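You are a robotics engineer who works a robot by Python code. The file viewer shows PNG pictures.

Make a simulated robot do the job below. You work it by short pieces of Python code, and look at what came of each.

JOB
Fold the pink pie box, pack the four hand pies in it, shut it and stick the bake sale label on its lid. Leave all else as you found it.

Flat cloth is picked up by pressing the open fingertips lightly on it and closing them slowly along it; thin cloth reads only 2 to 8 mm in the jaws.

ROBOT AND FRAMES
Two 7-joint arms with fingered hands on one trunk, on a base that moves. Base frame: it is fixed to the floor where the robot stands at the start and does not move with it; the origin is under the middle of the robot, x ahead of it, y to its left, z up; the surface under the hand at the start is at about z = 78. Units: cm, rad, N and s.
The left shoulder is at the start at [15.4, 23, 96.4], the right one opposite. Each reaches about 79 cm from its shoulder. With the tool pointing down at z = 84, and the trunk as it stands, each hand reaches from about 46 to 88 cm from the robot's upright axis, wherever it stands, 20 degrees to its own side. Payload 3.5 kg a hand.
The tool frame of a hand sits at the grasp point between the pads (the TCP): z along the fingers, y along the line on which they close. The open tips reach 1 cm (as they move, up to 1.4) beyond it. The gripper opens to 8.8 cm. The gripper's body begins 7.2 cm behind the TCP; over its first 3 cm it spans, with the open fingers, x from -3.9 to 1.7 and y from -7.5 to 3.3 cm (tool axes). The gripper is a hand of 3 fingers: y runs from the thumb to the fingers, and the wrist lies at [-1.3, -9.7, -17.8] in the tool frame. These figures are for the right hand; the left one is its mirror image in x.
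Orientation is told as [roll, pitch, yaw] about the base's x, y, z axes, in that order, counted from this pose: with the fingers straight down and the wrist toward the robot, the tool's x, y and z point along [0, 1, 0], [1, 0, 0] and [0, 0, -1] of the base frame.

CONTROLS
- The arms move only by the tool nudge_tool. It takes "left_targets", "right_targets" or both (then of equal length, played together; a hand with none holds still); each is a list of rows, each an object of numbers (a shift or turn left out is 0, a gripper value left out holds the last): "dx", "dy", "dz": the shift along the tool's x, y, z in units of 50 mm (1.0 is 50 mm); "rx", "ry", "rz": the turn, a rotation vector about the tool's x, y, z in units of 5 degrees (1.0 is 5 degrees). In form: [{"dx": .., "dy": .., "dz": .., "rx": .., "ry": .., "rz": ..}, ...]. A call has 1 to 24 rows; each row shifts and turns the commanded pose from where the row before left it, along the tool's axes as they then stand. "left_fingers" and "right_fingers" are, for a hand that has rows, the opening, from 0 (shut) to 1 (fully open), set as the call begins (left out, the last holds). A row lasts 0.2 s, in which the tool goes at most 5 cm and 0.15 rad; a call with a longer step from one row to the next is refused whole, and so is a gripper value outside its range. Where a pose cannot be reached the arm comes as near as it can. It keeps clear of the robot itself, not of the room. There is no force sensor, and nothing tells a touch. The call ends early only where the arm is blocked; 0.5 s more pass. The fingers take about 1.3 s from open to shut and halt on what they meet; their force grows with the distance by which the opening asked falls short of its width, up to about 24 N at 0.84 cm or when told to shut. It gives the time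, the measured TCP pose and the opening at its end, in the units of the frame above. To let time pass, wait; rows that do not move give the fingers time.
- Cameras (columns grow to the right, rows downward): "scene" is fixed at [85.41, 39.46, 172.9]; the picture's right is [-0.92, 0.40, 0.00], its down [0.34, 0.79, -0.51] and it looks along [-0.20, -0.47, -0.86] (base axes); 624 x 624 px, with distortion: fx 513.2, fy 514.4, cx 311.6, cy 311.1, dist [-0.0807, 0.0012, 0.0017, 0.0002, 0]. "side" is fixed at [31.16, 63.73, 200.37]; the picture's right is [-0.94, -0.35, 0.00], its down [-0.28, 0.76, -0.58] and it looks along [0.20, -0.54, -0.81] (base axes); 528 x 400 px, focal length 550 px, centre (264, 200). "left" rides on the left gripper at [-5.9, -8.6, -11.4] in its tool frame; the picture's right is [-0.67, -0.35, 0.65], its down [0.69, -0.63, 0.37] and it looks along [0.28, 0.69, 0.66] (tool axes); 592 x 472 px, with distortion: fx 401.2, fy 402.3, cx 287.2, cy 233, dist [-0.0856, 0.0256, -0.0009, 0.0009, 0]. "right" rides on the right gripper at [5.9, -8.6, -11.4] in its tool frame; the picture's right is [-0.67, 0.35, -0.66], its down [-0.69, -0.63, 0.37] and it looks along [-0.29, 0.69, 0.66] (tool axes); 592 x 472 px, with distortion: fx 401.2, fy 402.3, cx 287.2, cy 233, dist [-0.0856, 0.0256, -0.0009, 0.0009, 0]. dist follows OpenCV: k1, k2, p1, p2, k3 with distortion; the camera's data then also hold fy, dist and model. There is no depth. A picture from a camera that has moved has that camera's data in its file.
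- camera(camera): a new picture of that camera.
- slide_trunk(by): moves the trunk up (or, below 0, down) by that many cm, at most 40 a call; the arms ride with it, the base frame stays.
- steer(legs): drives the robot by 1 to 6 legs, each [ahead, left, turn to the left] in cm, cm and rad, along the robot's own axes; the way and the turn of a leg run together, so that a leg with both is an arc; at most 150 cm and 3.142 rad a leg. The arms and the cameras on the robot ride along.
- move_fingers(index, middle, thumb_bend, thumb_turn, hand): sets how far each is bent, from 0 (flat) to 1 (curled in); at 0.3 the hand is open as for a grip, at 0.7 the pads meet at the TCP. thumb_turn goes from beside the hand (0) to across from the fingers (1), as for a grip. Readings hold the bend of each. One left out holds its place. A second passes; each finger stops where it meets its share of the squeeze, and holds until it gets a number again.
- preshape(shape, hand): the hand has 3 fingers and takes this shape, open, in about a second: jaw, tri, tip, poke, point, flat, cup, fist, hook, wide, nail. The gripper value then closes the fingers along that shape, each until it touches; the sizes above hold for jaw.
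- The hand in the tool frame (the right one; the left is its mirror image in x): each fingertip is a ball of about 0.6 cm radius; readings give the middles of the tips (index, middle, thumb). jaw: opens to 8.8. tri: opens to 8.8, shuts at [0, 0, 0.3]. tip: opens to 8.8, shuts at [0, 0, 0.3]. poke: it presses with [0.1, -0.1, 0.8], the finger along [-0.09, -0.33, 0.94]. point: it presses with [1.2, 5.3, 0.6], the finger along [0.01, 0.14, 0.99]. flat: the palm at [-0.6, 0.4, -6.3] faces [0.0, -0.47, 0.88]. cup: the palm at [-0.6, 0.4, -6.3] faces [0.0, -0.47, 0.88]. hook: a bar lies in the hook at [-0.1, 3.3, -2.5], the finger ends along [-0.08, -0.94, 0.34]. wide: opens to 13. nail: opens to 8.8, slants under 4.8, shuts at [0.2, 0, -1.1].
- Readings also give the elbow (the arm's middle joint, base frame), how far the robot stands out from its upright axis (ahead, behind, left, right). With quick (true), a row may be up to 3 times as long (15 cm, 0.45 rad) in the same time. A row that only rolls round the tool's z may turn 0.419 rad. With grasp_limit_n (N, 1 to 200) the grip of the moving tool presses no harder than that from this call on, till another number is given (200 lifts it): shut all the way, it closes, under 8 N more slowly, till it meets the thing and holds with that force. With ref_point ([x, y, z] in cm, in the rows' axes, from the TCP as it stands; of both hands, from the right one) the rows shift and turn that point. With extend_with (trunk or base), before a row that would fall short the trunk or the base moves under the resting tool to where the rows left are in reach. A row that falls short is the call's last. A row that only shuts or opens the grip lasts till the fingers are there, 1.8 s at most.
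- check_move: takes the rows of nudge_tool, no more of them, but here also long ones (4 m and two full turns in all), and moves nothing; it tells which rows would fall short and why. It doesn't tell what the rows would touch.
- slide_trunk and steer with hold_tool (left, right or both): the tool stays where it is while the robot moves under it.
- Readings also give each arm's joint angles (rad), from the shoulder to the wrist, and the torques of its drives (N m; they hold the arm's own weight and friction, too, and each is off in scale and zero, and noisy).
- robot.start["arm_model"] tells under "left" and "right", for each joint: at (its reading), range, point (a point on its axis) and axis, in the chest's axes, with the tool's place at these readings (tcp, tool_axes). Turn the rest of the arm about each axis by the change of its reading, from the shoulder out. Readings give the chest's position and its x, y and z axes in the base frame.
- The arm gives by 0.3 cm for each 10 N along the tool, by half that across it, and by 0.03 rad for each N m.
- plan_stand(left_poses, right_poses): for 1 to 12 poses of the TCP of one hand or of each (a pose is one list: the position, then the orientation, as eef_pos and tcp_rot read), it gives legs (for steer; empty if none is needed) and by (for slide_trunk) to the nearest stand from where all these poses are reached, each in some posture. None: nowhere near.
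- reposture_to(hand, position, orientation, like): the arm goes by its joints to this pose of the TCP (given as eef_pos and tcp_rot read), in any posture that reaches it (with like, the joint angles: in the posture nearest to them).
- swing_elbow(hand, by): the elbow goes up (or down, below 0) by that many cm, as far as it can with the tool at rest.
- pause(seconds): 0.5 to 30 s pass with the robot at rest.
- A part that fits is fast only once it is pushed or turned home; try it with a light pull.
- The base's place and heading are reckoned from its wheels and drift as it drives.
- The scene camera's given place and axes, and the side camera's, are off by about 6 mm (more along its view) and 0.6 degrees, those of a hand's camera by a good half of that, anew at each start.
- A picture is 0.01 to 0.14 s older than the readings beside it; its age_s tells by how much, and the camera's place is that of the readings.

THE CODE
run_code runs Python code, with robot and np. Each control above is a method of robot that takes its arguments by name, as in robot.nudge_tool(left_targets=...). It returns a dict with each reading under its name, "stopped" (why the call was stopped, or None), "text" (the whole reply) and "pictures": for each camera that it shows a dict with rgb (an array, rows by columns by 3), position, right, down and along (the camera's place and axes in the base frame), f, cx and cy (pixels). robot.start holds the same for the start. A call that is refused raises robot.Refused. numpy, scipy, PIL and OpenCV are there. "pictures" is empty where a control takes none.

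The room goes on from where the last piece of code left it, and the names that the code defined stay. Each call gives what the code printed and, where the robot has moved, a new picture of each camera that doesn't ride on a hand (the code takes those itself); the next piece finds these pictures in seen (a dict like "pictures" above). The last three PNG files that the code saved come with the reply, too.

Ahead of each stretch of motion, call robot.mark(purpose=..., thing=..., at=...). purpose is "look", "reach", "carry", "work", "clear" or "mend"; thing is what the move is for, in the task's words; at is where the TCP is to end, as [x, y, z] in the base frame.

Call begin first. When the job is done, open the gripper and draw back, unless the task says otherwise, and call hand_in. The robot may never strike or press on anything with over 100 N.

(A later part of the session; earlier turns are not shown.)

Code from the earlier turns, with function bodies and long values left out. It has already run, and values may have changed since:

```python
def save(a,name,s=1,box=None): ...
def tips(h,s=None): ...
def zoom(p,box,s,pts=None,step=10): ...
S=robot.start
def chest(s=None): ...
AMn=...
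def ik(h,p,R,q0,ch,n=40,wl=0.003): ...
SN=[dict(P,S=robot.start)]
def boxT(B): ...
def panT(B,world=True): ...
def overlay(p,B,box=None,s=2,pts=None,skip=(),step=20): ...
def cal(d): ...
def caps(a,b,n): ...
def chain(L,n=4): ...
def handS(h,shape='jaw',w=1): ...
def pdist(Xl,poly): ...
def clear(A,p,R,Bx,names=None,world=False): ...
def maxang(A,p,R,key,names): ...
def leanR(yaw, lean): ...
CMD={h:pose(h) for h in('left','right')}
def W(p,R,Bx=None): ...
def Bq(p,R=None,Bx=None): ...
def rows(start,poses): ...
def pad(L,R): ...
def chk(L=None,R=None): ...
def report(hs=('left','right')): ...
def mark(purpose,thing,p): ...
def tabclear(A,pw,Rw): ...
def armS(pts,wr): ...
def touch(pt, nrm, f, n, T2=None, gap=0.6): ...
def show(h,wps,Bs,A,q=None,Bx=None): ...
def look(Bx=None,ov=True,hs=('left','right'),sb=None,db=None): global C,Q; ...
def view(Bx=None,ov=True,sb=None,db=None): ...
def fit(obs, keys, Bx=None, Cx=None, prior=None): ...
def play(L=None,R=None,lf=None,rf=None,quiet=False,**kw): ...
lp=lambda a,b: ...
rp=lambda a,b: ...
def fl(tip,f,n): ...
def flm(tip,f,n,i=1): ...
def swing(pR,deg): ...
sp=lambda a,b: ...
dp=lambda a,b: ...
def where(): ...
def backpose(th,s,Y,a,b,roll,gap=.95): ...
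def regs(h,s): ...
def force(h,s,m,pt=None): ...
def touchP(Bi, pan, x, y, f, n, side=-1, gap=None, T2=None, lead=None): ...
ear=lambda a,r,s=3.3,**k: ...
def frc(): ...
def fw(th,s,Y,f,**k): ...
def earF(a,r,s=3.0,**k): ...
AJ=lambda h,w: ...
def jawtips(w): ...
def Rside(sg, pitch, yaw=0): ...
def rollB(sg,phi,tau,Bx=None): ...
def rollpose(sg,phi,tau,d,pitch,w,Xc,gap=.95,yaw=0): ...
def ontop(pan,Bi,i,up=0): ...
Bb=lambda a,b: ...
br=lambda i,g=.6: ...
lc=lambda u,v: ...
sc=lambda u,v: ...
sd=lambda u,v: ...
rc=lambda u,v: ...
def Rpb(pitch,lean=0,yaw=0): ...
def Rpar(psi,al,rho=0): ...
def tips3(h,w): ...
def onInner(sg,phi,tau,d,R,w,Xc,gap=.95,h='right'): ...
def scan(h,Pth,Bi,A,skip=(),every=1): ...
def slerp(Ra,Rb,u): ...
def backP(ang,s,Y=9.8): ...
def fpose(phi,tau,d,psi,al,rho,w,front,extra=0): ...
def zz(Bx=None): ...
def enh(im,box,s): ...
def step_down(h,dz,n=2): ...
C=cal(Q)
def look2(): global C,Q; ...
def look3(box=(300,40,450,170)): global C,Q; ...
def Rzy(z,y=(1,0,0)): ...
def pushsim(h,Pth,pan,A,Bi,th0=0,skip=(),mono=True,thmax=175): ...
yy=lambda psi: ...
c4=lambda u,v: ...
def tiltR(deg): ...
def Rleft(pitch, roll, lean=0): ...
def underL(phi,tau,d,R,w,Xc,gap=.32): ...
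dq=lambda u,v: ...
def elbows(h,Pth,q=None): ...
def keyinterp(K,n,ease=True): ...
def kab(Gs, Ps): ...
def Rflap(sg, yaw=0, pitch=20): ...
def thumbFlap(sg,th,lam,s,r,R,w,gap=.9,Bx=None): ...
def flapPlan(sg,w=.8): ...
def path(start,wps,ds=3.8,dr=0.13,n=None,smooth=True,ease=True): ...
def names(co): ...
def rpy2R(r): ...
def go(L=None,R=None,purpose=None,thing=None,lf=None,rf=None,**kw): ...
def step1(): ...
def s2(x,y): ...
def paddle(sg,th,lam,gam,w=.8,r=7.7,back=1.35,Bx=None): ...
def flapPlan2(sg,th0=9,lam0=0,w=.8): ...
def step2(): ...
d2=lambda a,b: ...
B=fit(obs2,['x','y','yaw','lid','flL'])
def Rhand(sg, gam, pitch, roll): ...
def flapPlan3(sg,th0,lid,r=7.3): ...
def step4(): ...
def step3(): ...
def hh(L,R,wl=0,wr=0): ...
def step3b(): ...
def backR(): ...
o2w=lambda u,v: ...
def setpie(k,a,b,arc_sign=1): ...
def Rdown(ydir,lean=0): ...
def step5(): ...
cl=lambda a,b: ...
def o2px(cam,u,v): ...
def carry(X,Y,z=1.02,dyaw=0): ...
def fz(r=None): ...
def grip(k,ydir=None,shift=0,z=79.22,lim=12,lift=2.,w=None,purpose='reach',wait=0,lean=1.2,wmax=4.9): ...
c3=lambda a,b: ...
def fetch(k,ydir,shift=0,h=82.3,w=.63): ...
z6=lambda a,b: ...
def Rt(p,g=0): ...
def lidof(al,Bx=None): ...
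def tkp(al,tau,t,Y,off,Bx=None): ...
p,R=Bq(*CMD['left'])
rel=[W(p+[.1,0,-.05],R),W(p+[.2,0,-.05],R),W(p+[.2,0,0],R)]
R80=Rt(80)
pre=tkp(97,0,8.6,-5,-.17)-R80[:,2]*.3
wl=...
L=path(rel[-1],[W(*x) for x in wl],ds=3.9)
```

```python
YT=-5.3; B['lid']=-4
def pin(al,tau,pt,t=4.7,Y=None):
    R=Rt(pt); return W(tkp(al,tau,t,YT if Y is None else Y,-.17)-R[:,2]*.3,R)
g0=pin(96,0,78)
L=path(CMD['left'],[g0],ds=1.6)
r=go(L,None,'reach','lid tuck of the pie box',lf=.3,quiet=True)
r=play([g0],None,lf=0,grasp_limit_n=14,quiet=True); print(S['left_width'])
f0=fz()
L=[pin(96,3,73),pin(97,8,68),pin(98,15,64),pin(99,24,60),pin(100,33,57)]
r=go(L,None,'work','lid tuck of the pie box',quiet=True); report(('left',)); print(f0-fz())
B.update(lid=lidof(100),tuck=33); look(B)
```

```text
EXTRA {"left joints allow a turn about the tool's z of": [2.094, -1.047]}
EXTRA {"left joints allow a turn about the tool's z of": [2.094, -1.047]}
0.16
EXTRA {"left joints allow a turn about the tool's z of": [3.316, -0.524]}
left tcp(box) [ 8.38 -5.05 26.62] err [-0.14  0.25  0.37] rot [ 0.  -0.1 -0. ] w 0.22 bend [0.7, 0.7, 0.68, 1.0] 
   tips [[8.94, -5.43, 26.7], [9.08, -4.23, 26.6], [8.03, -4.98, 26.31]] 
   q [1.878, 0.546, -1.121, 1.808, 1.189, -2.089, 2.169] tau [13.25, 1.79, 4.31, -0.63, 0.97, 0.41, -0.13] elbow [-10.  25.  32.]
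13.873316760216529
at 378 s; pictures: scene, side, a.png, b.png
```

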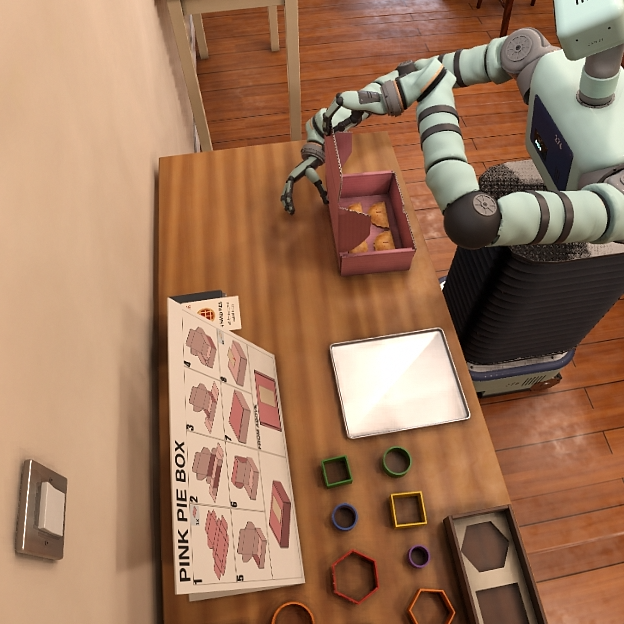

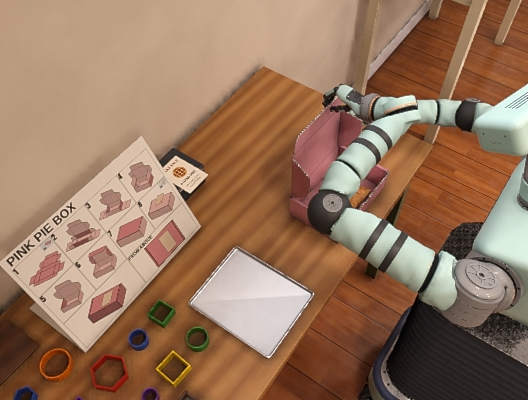

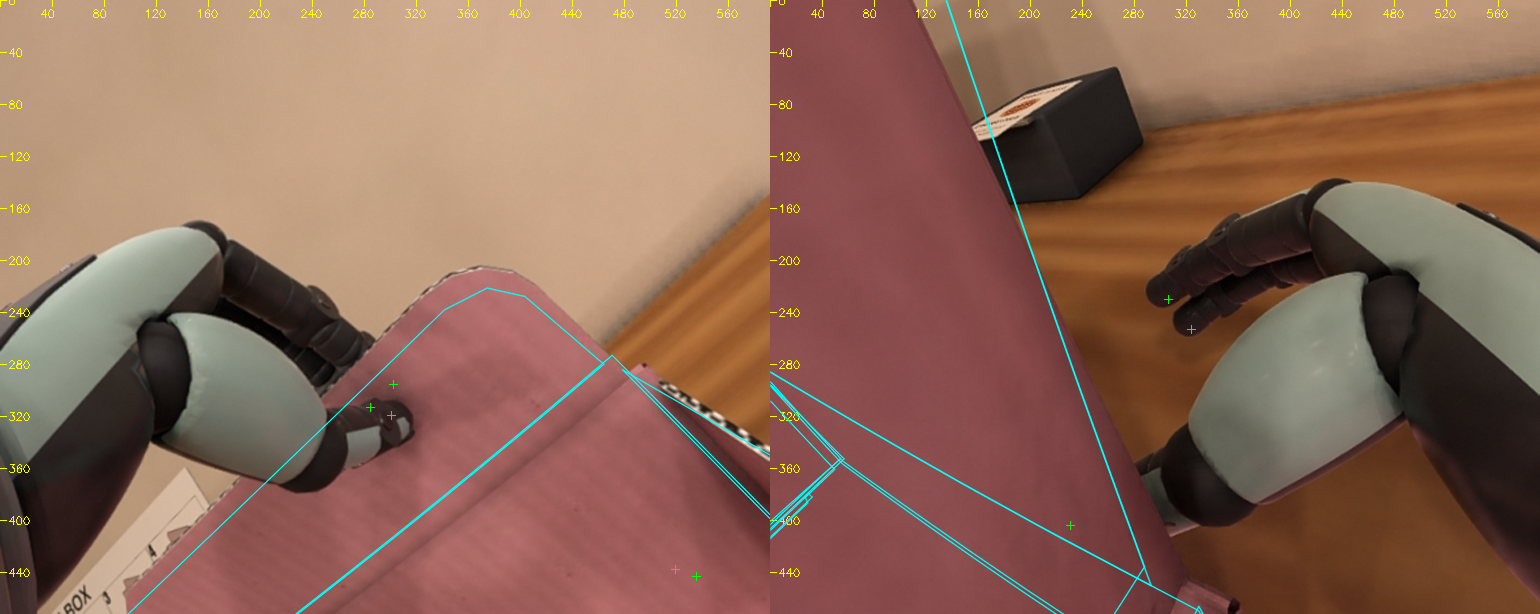

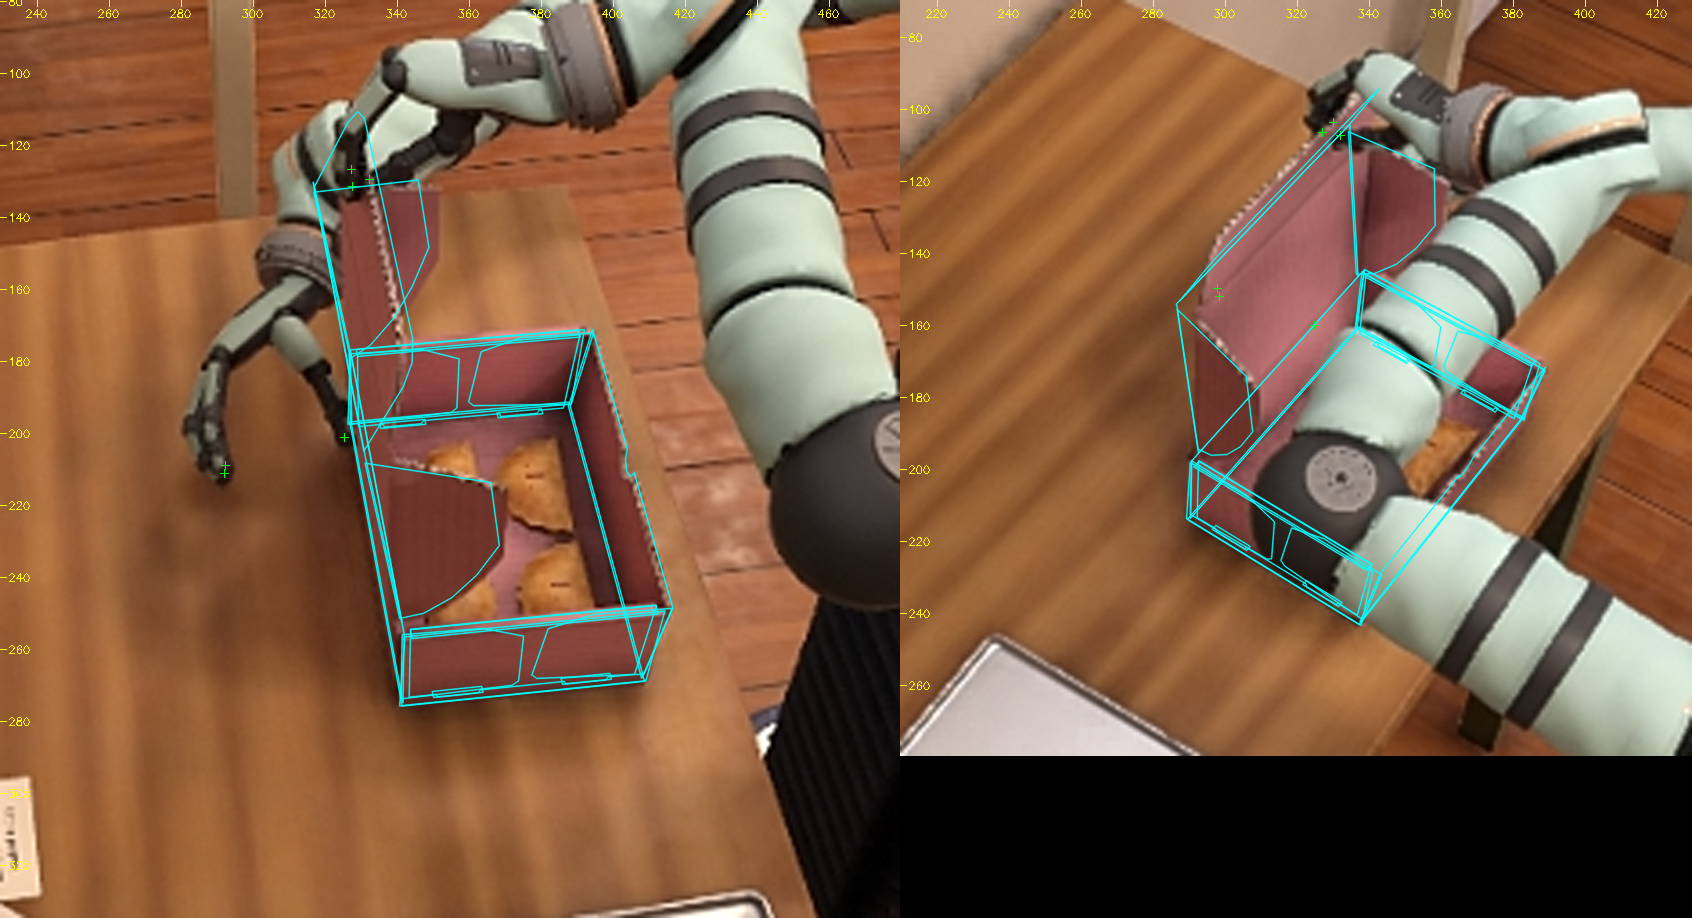

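```python
import inspect; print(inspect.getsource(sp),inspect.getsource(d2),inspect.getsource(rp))
a=zoom(C['scene'],(305,100,425,280),6,step=10); b=zoom(C['side'],(280,80,400,260),6,step=10)
save(np.hstack([a,b]),'b.png')
save(zoom(C['left'],(180,180,592,472),3,step=20),'a.png')
```

```text
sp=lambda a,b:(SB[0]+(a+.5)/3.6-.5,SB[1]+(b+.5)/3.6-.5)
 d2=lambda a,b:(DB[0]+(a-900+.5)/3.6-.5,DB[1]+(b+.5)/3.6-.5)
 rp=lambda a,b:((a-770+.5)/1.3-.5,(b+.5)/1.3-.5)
at 378 s; pictures: b.png, a.png
```

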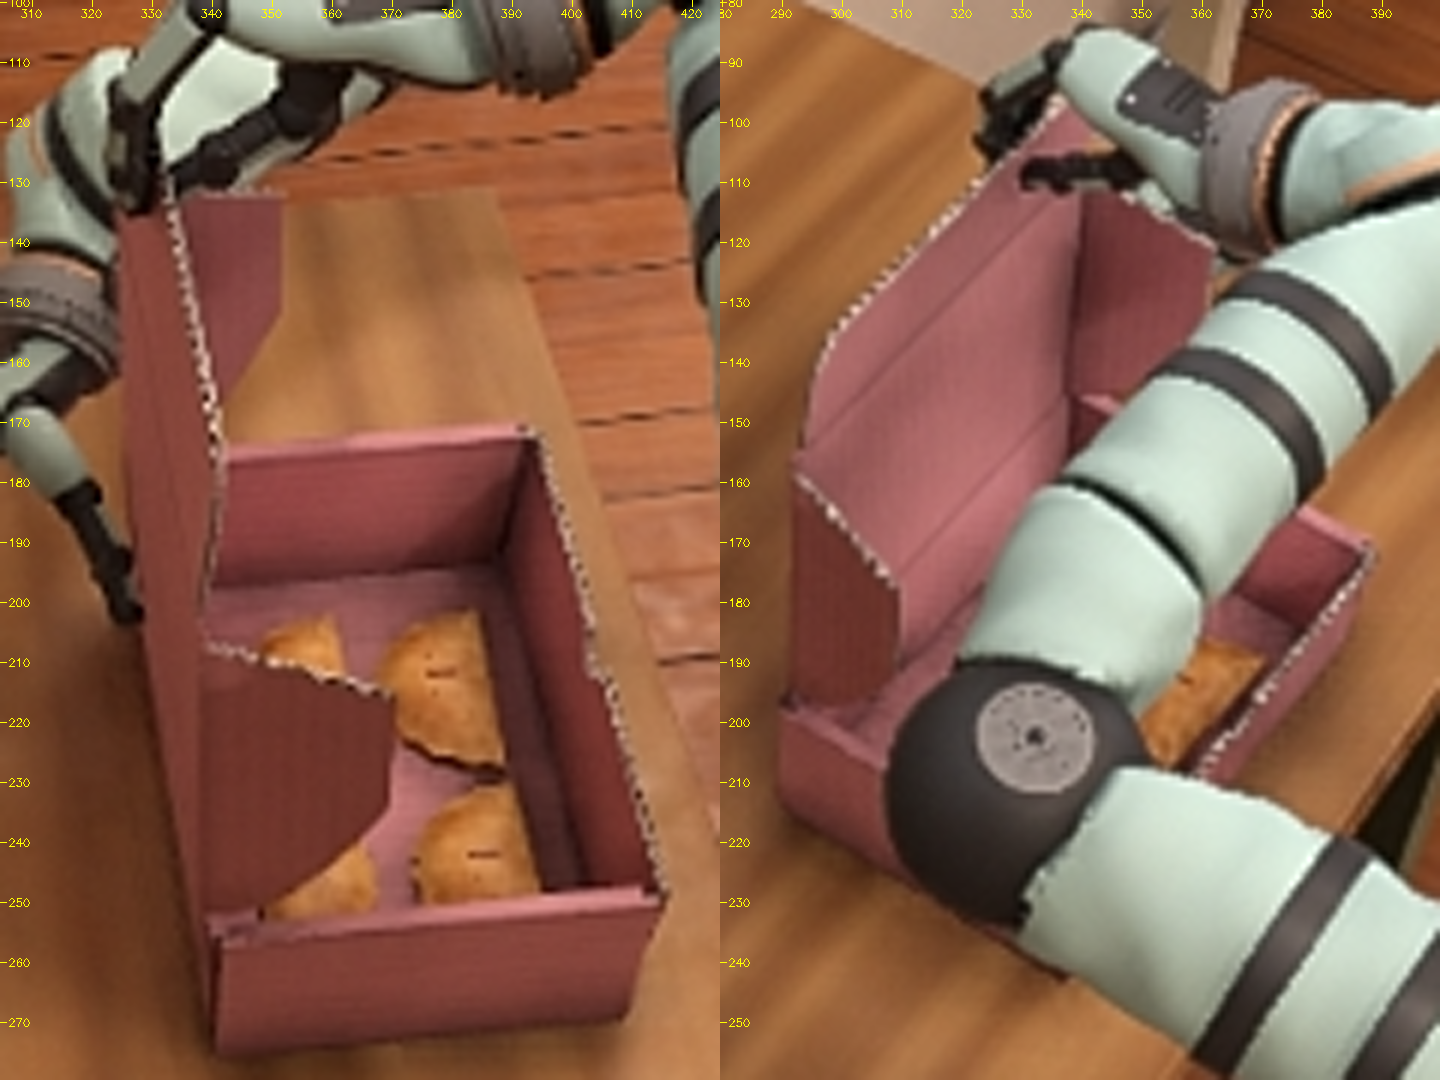

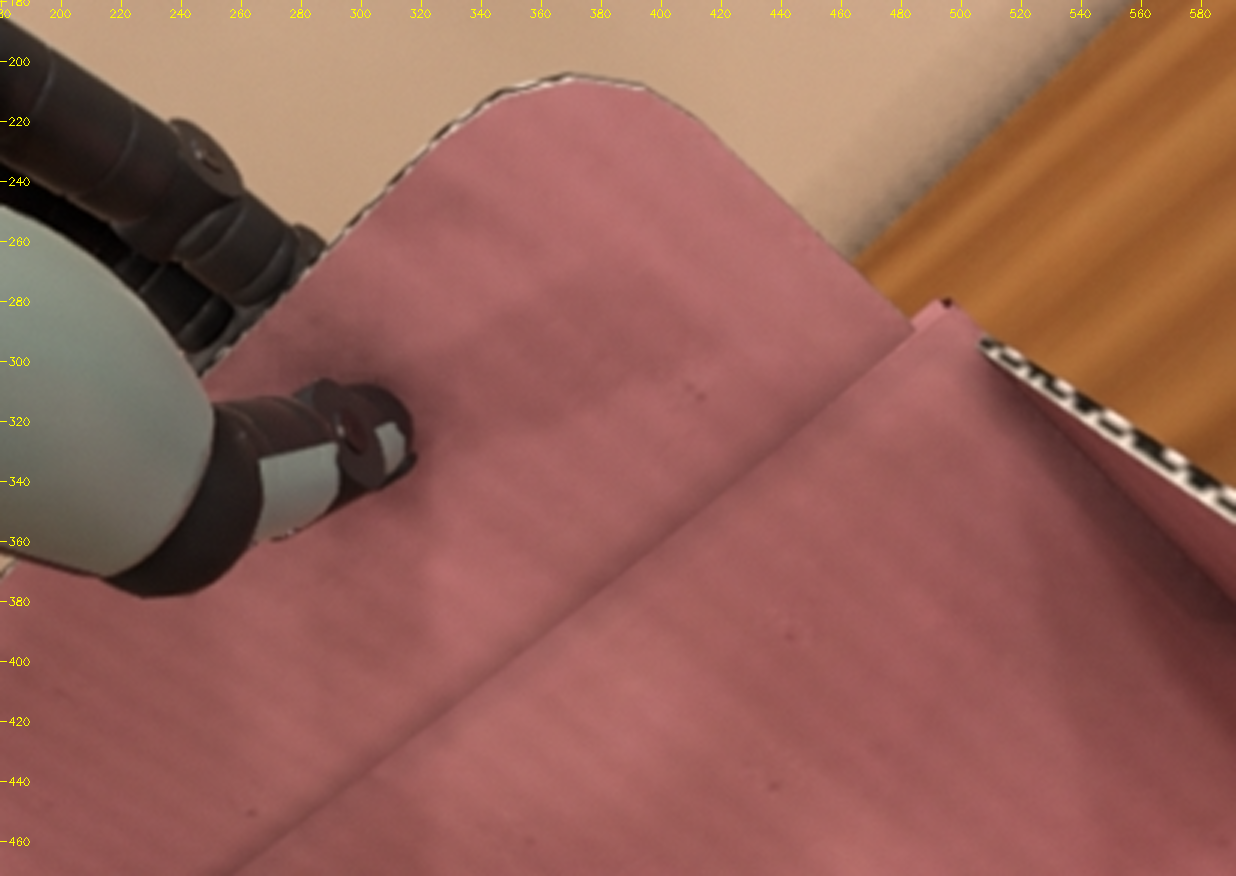

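```python
obs=[('left','lid',29.6,-10.65,(495,280)),('left','tuck',29.6,-10.25,(484,289),0),('left','tuck',35.6,-9.7,(370,205)),
('scene','base',-7.62,11.8,(409.5,269)),('scene','base',7.62,11.8,(341,275)),('scene','front',-14.78,-11.5,(394,171.5)),('scene','front',-14.78,11.5,(416,248)),('scene','flL',28.95,10.65,(338.5,207.5)),('scene','flL',26.8,17,(370,215.5)),
('side','lid',29.6,10.65,(292.5,156.5)),('side','front',-14.78,-11.5,(388,170.5))]
B2=fit(obs,['x','y','yaw','lid','tuck','front','flL'])
T=panT(B2)['tuck']; print(((tips('left')-T[:3,3])@T[:3,:3]-[29.6,0,0]).round(2))
view(B2); frc()
```

```text
{'x': np.float64(43.07), 'y': np.float64(-26.59), 'yaw': np.float64(-17.44), 'lid': np.float64(-2.94), 'tuck': np.float64(14.2), 'front': np.float64(88.34), 'flL': np.float64(74.76)} res [-2.5  1.1 -0.5  0.7 -0.2  0.1 -1.3 -0.7  1.  -0.7  0.2 -1.7 -2.4 -0.1
 -1.1 -3.1  3.4  0.4 -1.6 -2.6  2.1  1.5]
[[ 4.79 -5.09 -1.04]
 [ 4.67 -3.89 -1.14]
 [ 4.55 -4.65 -0.07]]
F right (box axes) [-0.4  1.1 -0.8] F left [-2.8  0.8 -6.2]
at 378 s; pictures: a.png, b.png
```

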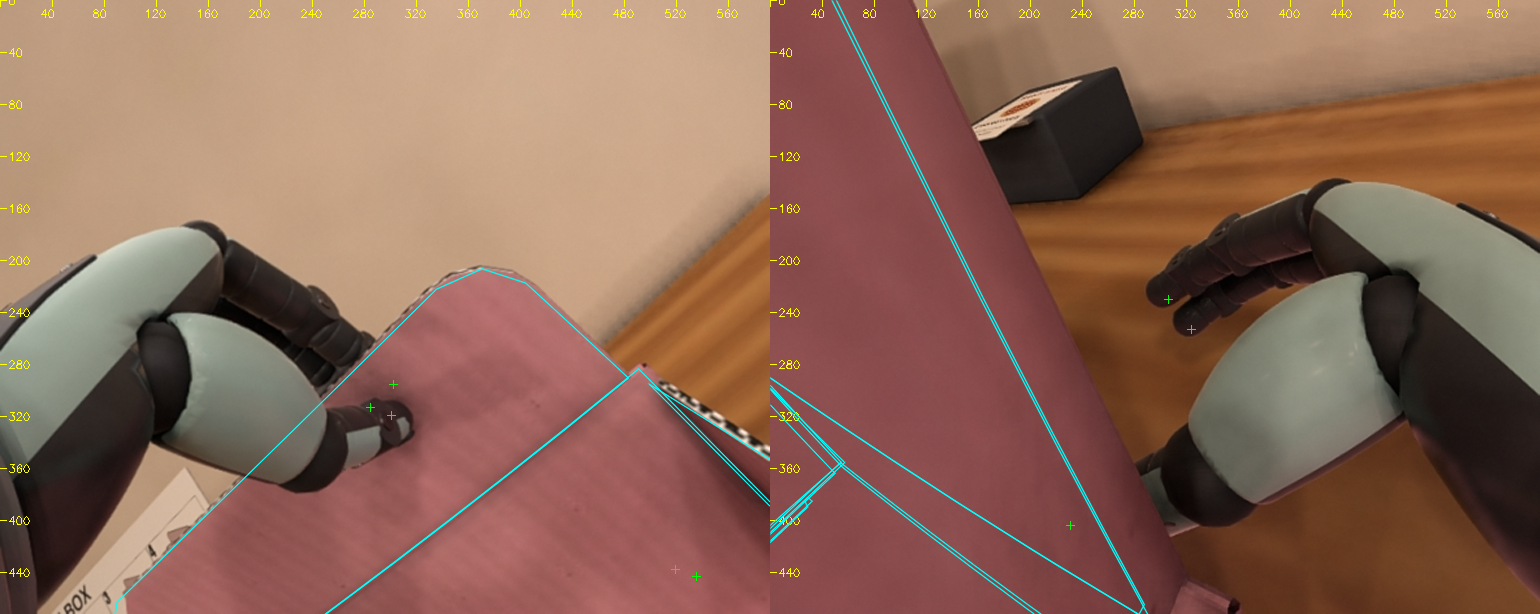

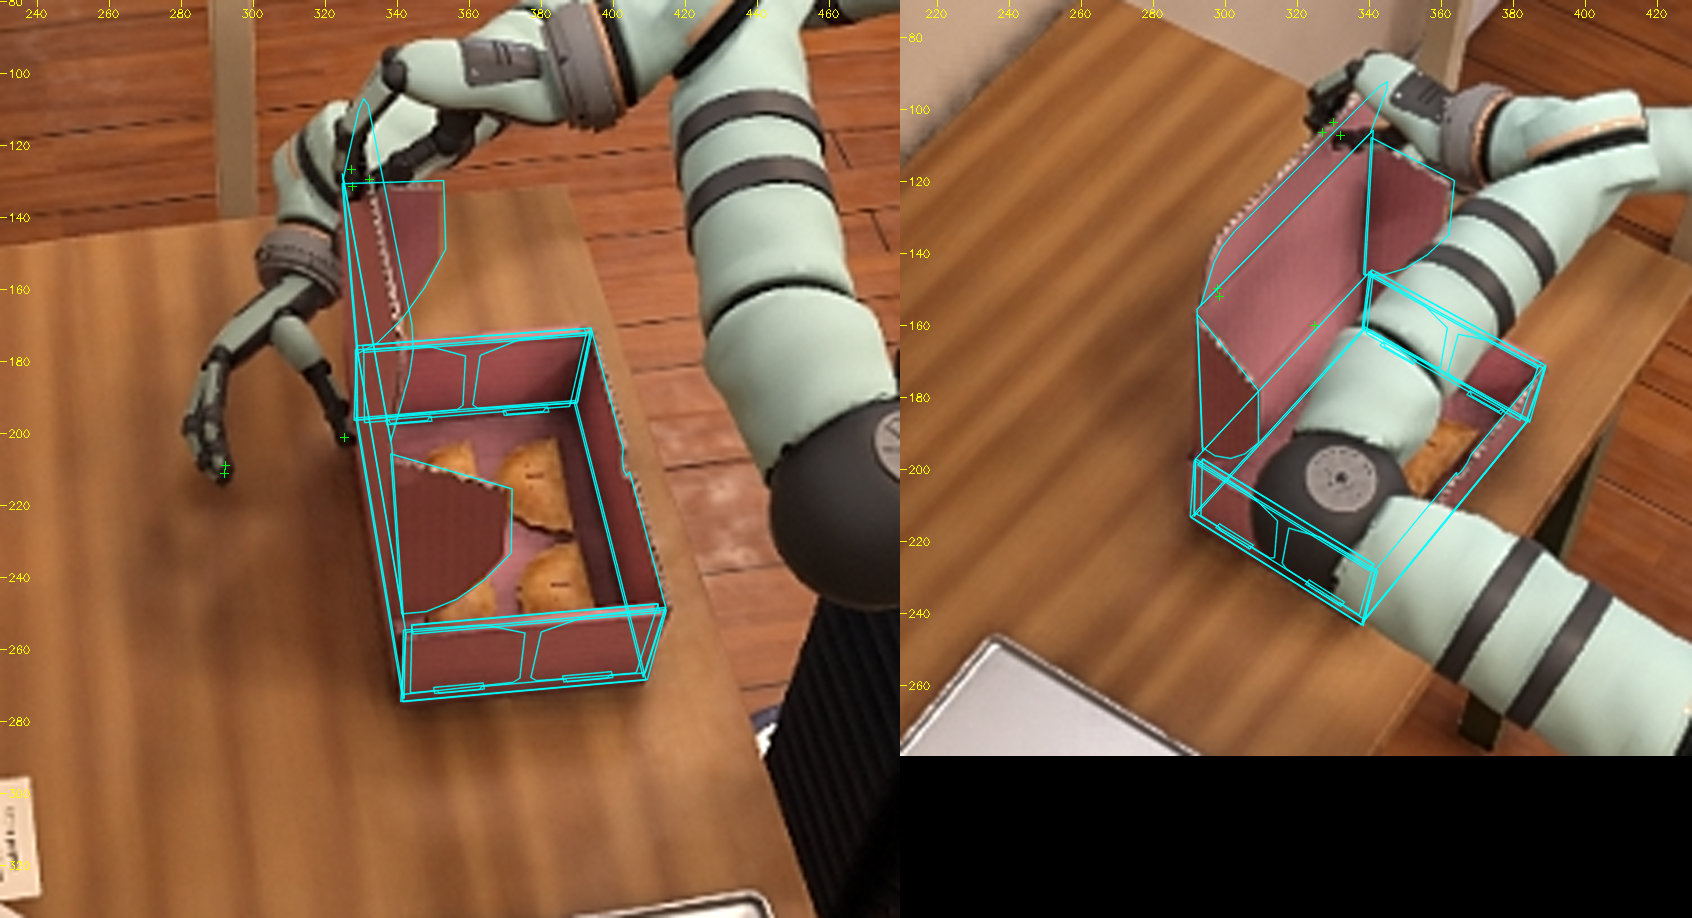

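```python
obs2=obs+[('scene','back',14.7,11.5,(339.5,254)),('side','back',14.7,11.5,(290,197.5)),('side','base',7.62,11.8,(290,213)),('scene','base',-7.62,-10.7,(388.5,194),0)]
B2=fit(obs2,['x','y','yaw','back','lid','tuck','front','flL'])
T=panT(B2)['tuck']; print(((tips('left')-T[:3,3])@T[:3,:3]-[29.6,0,0]).round(2))
view(B2)
a=zoom(SN[-2]['right'],(250,350,450,472),4,step=20); b=zoom(SN[-1]['right'],(250,350,450,472),4,step=20)
c_=zoom(SN[-2]['scene'],(320,230,370,280),16,step=10); d_=zoom(SN[-1]['scene'],(320,230,370,280),16,step=10)
save(np.vstack([np.hstack([a,b]),np.hstack([c_,d_])]),'a.png')
```

```text
{'x': np.float64(43.18), 'y': np.float64(-26.65), 'yaw': np.float64(-17.2), 'back': np.float64(85.3), 'lid': np.float64(1.6), 'tuck': np.float64(12.75), 'front': np.float64(87.19), 'flL': np.float64(76.31)} res [-3.   1.  -0.9  0.5 -0.3  0.2 -2.  -1.   0.3 -0.5 -0.2 -2.  -1.9 -0.6
 -0.6 -3.1  3.3  0.3 -1.3 -2.4  2.1  1.1  0.4  1.5  0.  -2.9  0.1  0.7
  1.9 -0.1]
[[ 4.77 -5.11 -1.06]
 [ 4.65 -3.9  -1.17]
 [ 4.54 -4.66 -0.1 ]]
at 378 s; pictures: b.png, a.png
```

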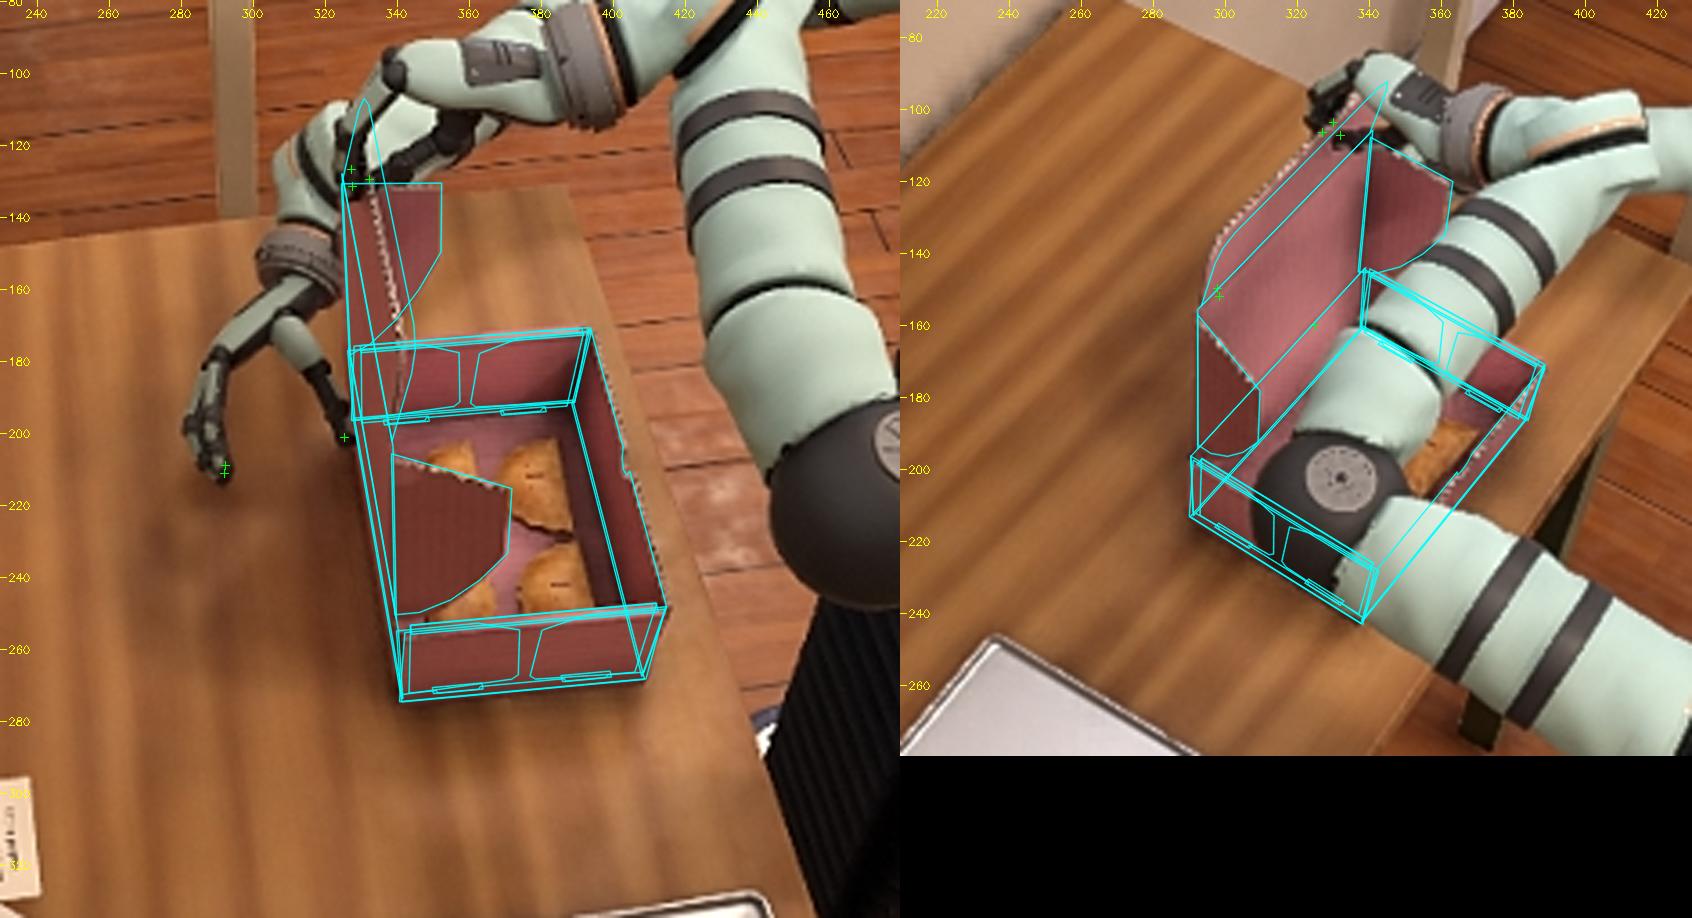

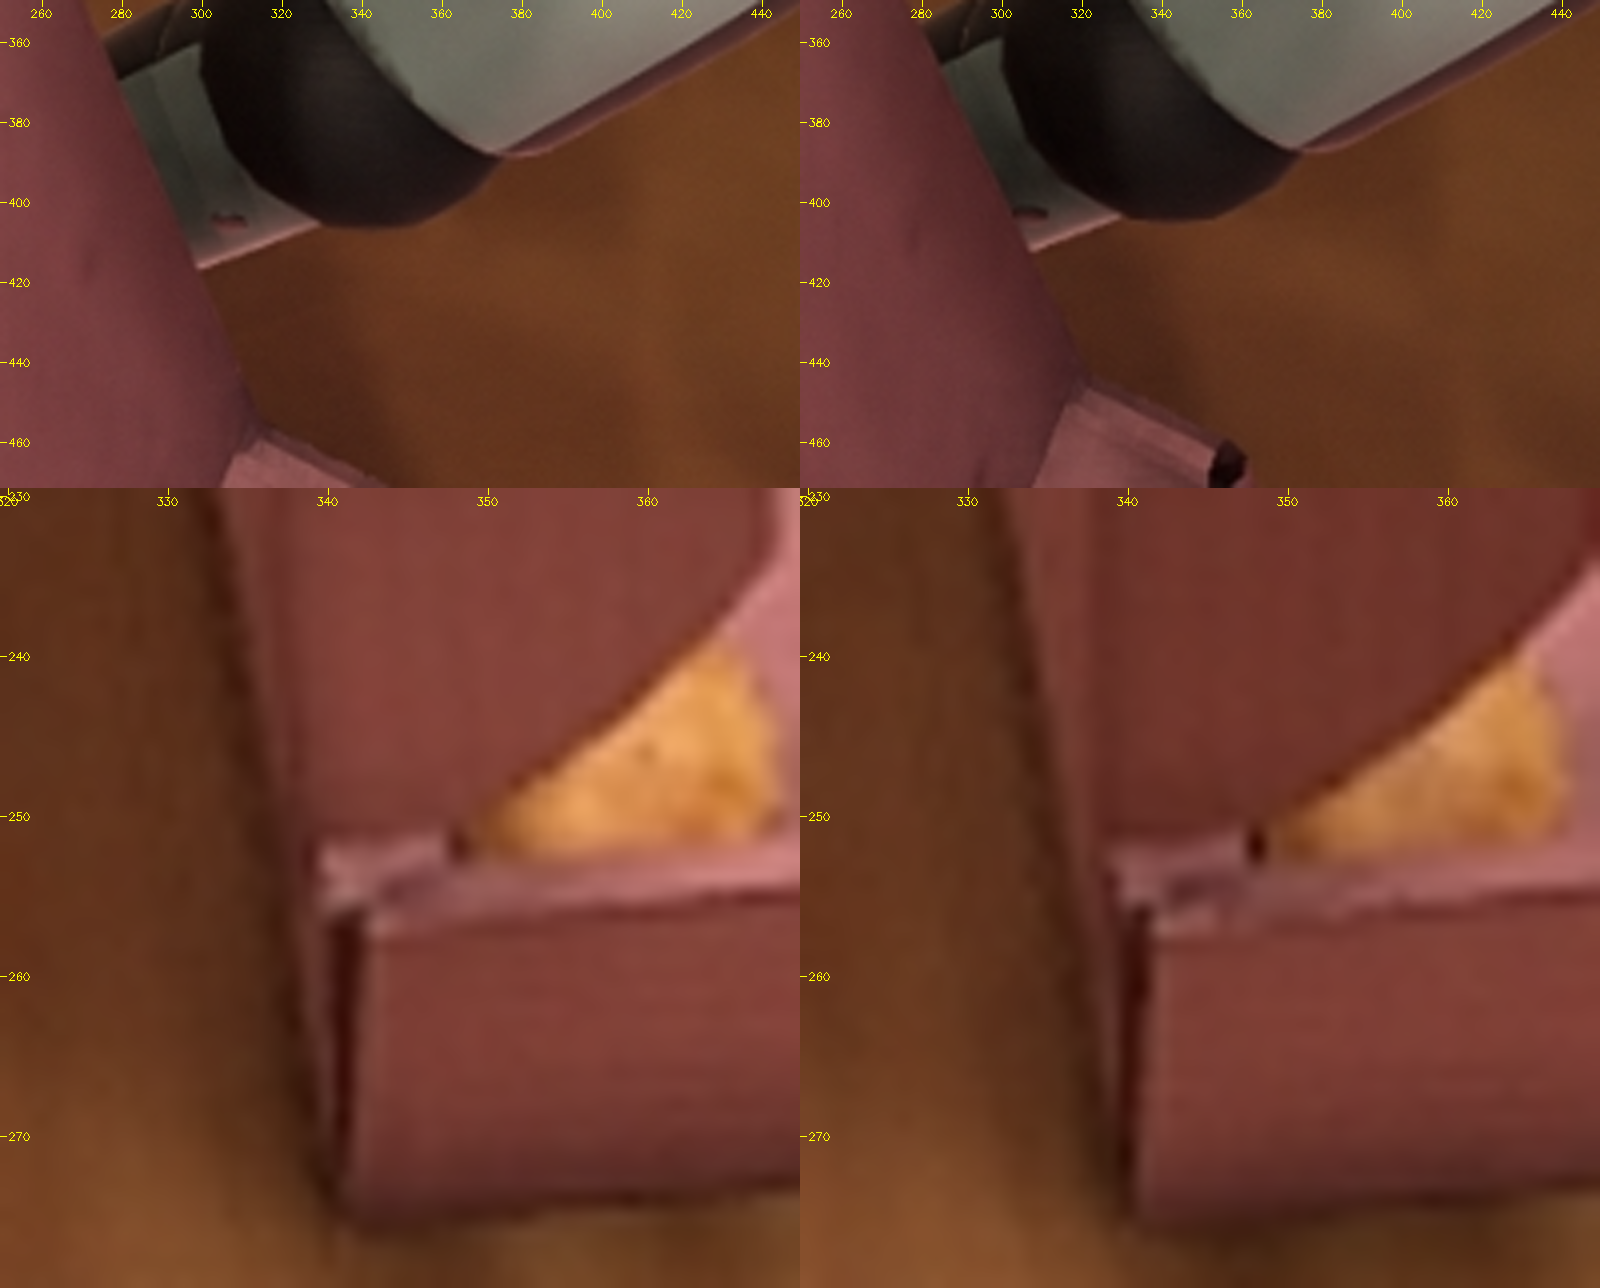

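```python
B.update(x=43.3,y=-26.6,yaw=-16.9,back=86,front=86)
YT=float(Bq(CMD['left'][0])[1]); print(YT)
K=[(101,42,54),(102,53,50),(102.5,64,46),(103,75,42),(103,85,38.5),(103,93,36),(103,96,35)]
L=[pin(*k) for k in K]
print(np.round([Bq(x[0]) for x in [CMD['left']]+L],2))
r=go(L,None,'work','lid tuck of the pie box',quiet=True); report(('left',)); print(f0-fz()); frc()
B.update(lid=lidof(103),tuck=96); look(B)
```

```text
-5.111434042888776
[[ 8.61 -5.11 26.25]
 [ 8.42 -5.11 25.9 ]
 [ 7.99 -5.11 25.36]
 [ 7.5  -5.11 24.71]
 [ 7.13 -5.11 23.95]
 [ 6.78 -5.11 23.19]
 [ 6.61 -5.11 22.54]
 [ 6.56 -5.11 22.3 ]]
EXTRA {"left joints allow a turn about the tool's z of": [2.967, -1.222]}
left tcp(box) [ 6.48 -4.72 22.71] err [-0.08  0.39  0.41] rot [-0.3 -0.7  0.2] w 0.14 bend [0.68, 0.67, 0.69, 1.0] 
   tips [[7.21, -5.31, 23.09], [7.41, -3.79, 23.11], [6.29, -4.75, 22.34]] 
   q [1.731, 0.506, -1.33, 1.986, 0.712, -2.274, 2.431] tau [12.73, 1.78, 4.66, -0.03, 0.98, 0.65, -0.02] elbow [-10.  25.  27.]
14.458495343094253
F right (box axes) [-1.4  1.2 -0. ] F left [ 0.7 -0.8 -6.8]
at 380 s; pictures: scene, side, a.png, b.png
```

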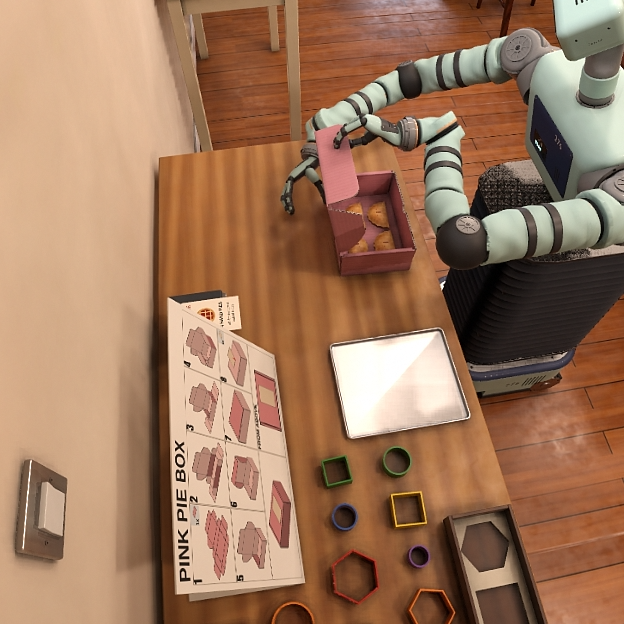

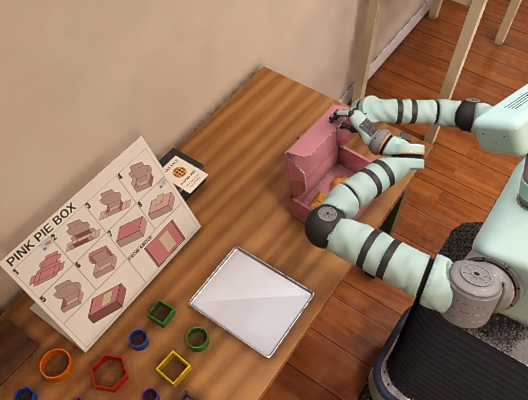

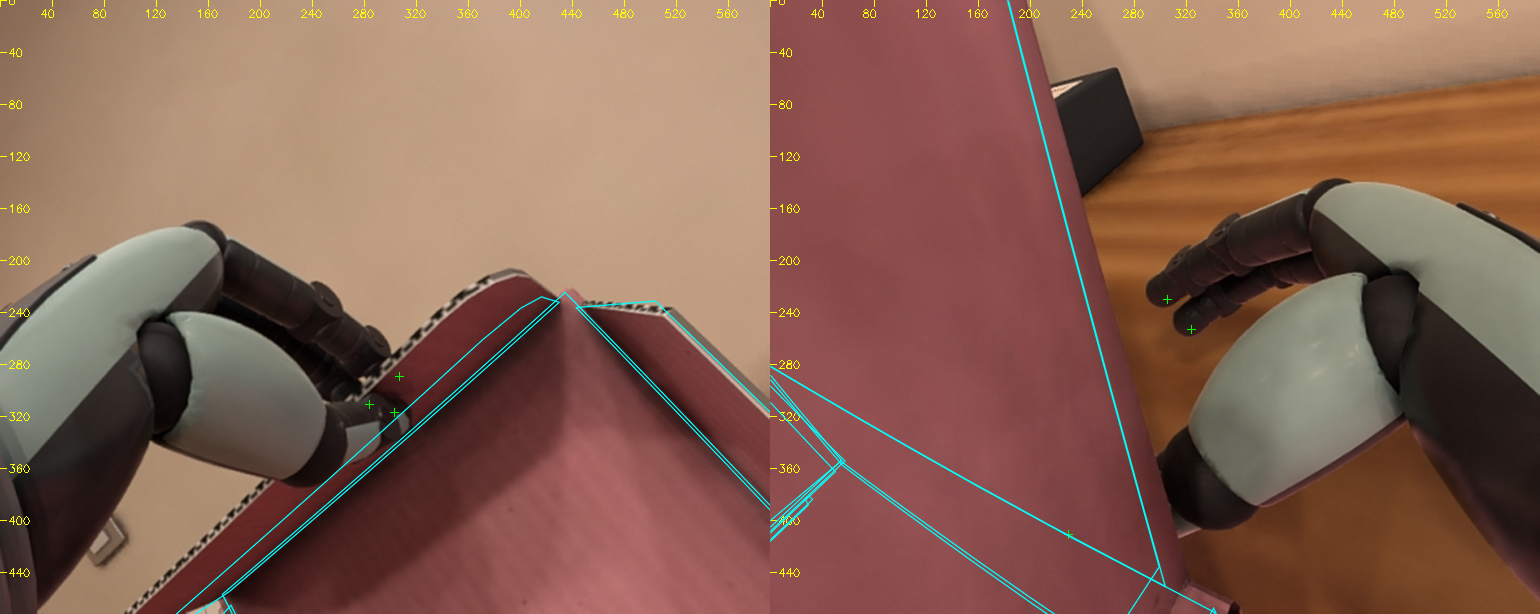

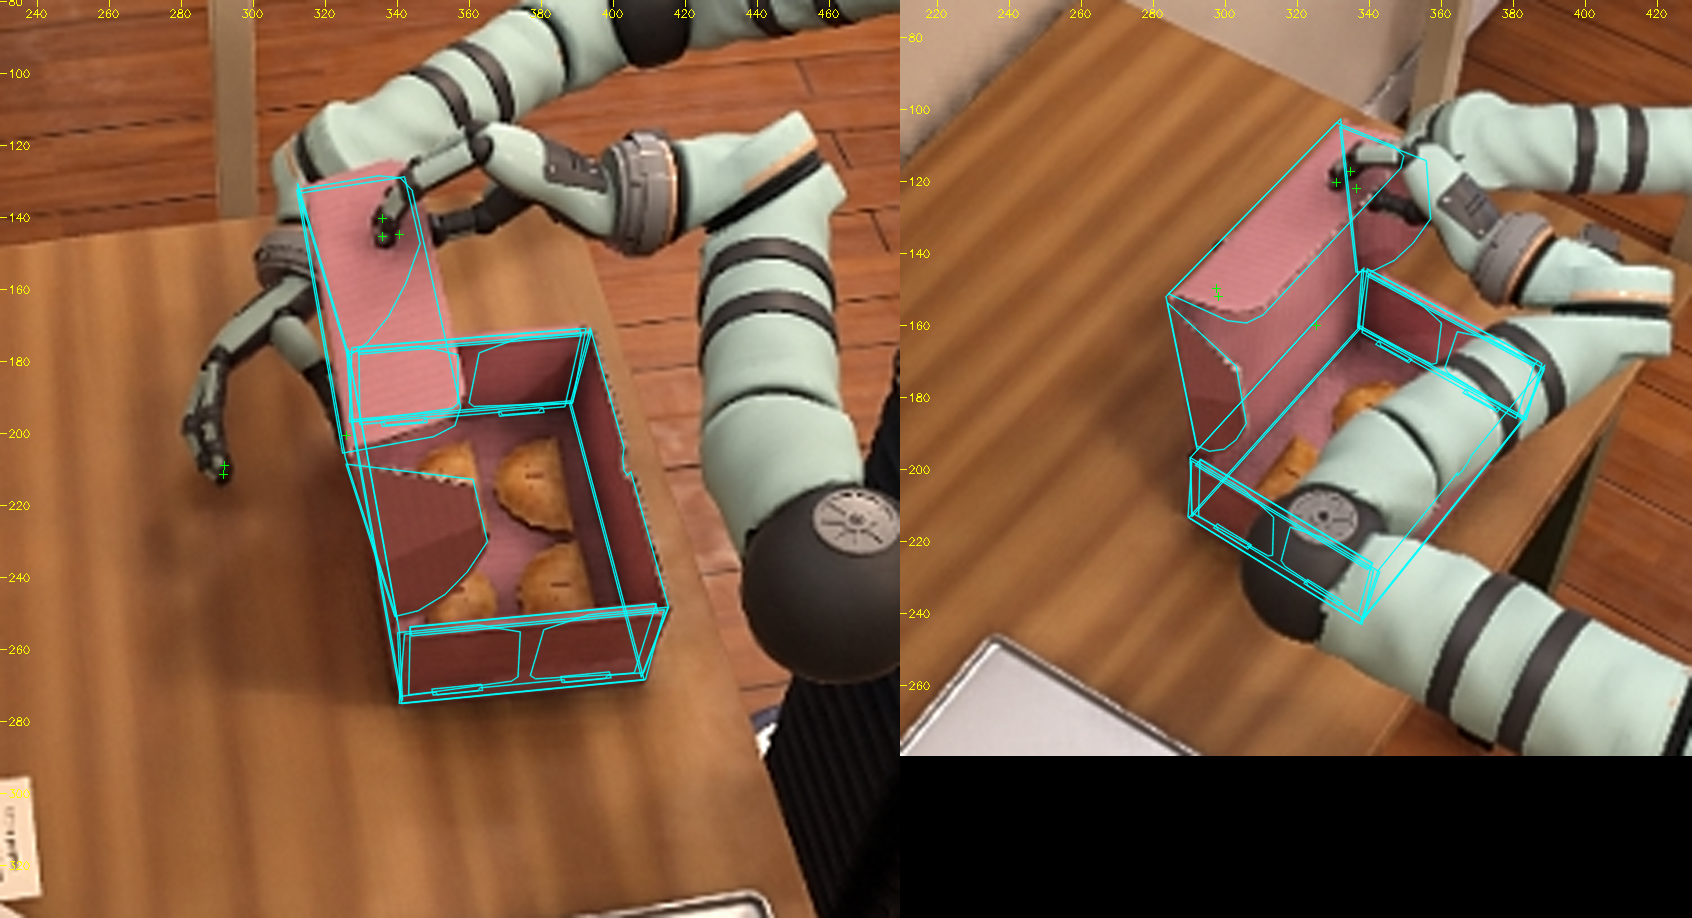

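```python
obs=[('left','lid',29.6,-10.65,lp(572,289)),('left','tuck',35.6,-9.7,lp(511,271)),('left','lid',29.6,10.65,lp(222,598)),('scene','lid',29.6,-10.65,sp(298,187)),('scene','tuck',35.6,-9.7,sp(398,160)),('scene','tuck',35.6,9.7,sp(461,402)),('side','tuck',35.6,9.7,d2(1243,312)),('side','lid',29.6,10.65,d2(1168,296))]
B2=fit(obs,['lid','tuck']); print('alpha',180-B2['back']-B2['lid'])
T=panT(B2)['tuck']; print(((tips('left')-T[:3,3])@T[:3,:3]-[29.6,0,0]).round(2))
FT=np.array([.2,.75,.3])
def fing(al,tau,pt,t,Y=None,off=-.9):
    R=Rt(pt); return W(tkp(al,tau,t,YT+.2 if Y is None else Y,off)-R@FT,R)
A0=AJ('left',0.02); A1=AJ('left',1.0); print(len(A0)); print(np.c_[A0,A1].round(1))
```

```text
{'lid': np.float64(-8.36), 'tuck': np.float64(86.22)} res [-2.9  1.  -7.3  2.6 -0.4 -1.4  0.1 -2.4  1.1  1.4 -3.3  4.9  2.  -0.2
 -0.9  0.3]
alpha 102.35785207360746
[[ 4.37 -5.31 -0.47]
 [ 4.18 -3.79 -0.55]
 [ 5.04 -4.75  0.5 ]]
45
[[ -0.9   2.6  -7.    0.9  -0.9   2.6  -7.    0.9]
 [ -0.9   2.6  -5.7   0.8  -0.9   3.2  -5.8   0.8]
 [ -0.9   2.7  -4.4   0.8  -0.9   3.7  -4.7   0.8]
 [ -0.9   2.7  -3.1   0.8  -0.9   4.3  -3.5   0.8]
 [ -0.9   2.7  -3.1   0.8  -0.9   4.3  -3.5   0.8]
 [ -0.8   2.4  -2.4   0.7  -0.8   4.5  -2.8   0.7]
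 [ -0.8   2.1  -1.7   0.7  -0.8   4.6  -2.    0.7]
 [ -0.7   1.8  -1.    0.6  -0.7   4.8  -1.3   0.6]
 [ -0.7   1.8  -1.    0.6  -0.7   4.8  -1.3   0.6]
 [ -0.6   1.4  -0.6   0.6  -0.6   4.8  -0.8   0.6]
 [ -0.6   1.   -0.1   0.6  -0.6   4.9  -0.3   0.6]
 [ -0.5   0.7   0.3   0.6  -0.5   4.9   0.2   0.6]
 [  0.8   3.   -7.3   0.9   0.8   3.   -7.3   0.9]
 [  0.8   3.1  -5.9   0.8   0.8   3.8  -6.2   0.8]
 [  0.8   3.2  -4.6   0.8   0.8   4.5  -5.1   0.8]
 [  0.8   3.2  -3.2   0.8   0.8   5.3  -4.    0.8]
 [  0.8   3.2  -3.2   0.8   0.8   5.3  -4.    0.8]
 [  0.8   2.9  -2.5   0.7   0.8   5.3  -3.2   0.7]
 [  0.8   2.5  -1.7   0.7   0.8   5.4  -2.3   0.7]
 [  0.8   2.1  -1.    0.6   0.8   5.4  -1.5   0.6]
 [  0.8   2.1  -1.    0.6   0.8   5.4  -1.5   0.6]
 [  0.8   1.6  -0.6   0.6   0.8   5.3  -0.9   0.6]
 [  0.9   1.1  -0.1   0.6   0.9   5.1  -0.3   0.6]
 [  0.9   0.7   0.3   0.6   0.9   5.    0.3   0.6]
 [ -0.4  -2.3  -8.4   1.6  -0.4  -2.3  -8.4   1.6]
 [ -0.4  -2.3  -6.9   1.4  -0.4  -2.7  -6.9   1.4]
 [ -0.3  -2.3  -5.3   1.2  -0.3  -3.2  -5.4   1.2]
 [ -0.3  -2.3  -3.8   1.   -0.3  -3.6  -3.9   1. ]
 [ -0.3  -2.3  -3.8   1.   -0.3  -3.6  -3.9   1. ]
 [ -0.2  -2.1  -2.9   0.9  -0.2  -3.9  -3.1   0.9]
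 [ -0.2  -1.8  -2.1   0.8  -0.2  -4.2  -2.3   0.8]
 [ -0.1  -1.6  -1.2   0.8  -0.1  -4.5  -1.5   0.8]
 [ -0.1  -1.6  -1.2   0.8  -0.1  -4.5  -1.5   0.8]
 [ -0.1  -1.3  -0.7   0.7  -0.1  -4.7  -1.    0.7]
 [ -0.   -1.   -0.2   0.6  -0.   -4.8  -0.4   0.6]
 [ -0.   -0.8   0.3   0.6  -0.   -5.    0.1   0.6]
 [  0.2   1.8  -7.6   1.5   0.2   1.8  -7.6   1.5]
 [  0.3   0.5  -8.2   1.6   0.3   0.5  -8.2   1.6]
 [  0.4  -0.8  -8.8   1.8   0.4  -0.8  -8.8   1.8]
 [  0.5  -2.2  -9.4   2.    0.5  -2.2  -9.4   2. ]
 [  0.6  -3.5 -10.    2.1   0.6  -3.5 -10.    2.1]
 [  1.3  -5.5 -12.2   3.4   1.3  -5.5 -12.2   3.4]
 [  1.3  -9.7 -17.8   4.9   1.3  -9.7 -17.8   4.9]
 [ -6.3  -9.6 -12.4   1.8  -6.3  -9.6 -12.4   1.8]
 [ -3.5  -7.5 -12.5   0.9  -3.5  -7.5 -12.5   0.9]]
at 380 s; pictures: none, as the robot has not moved
```

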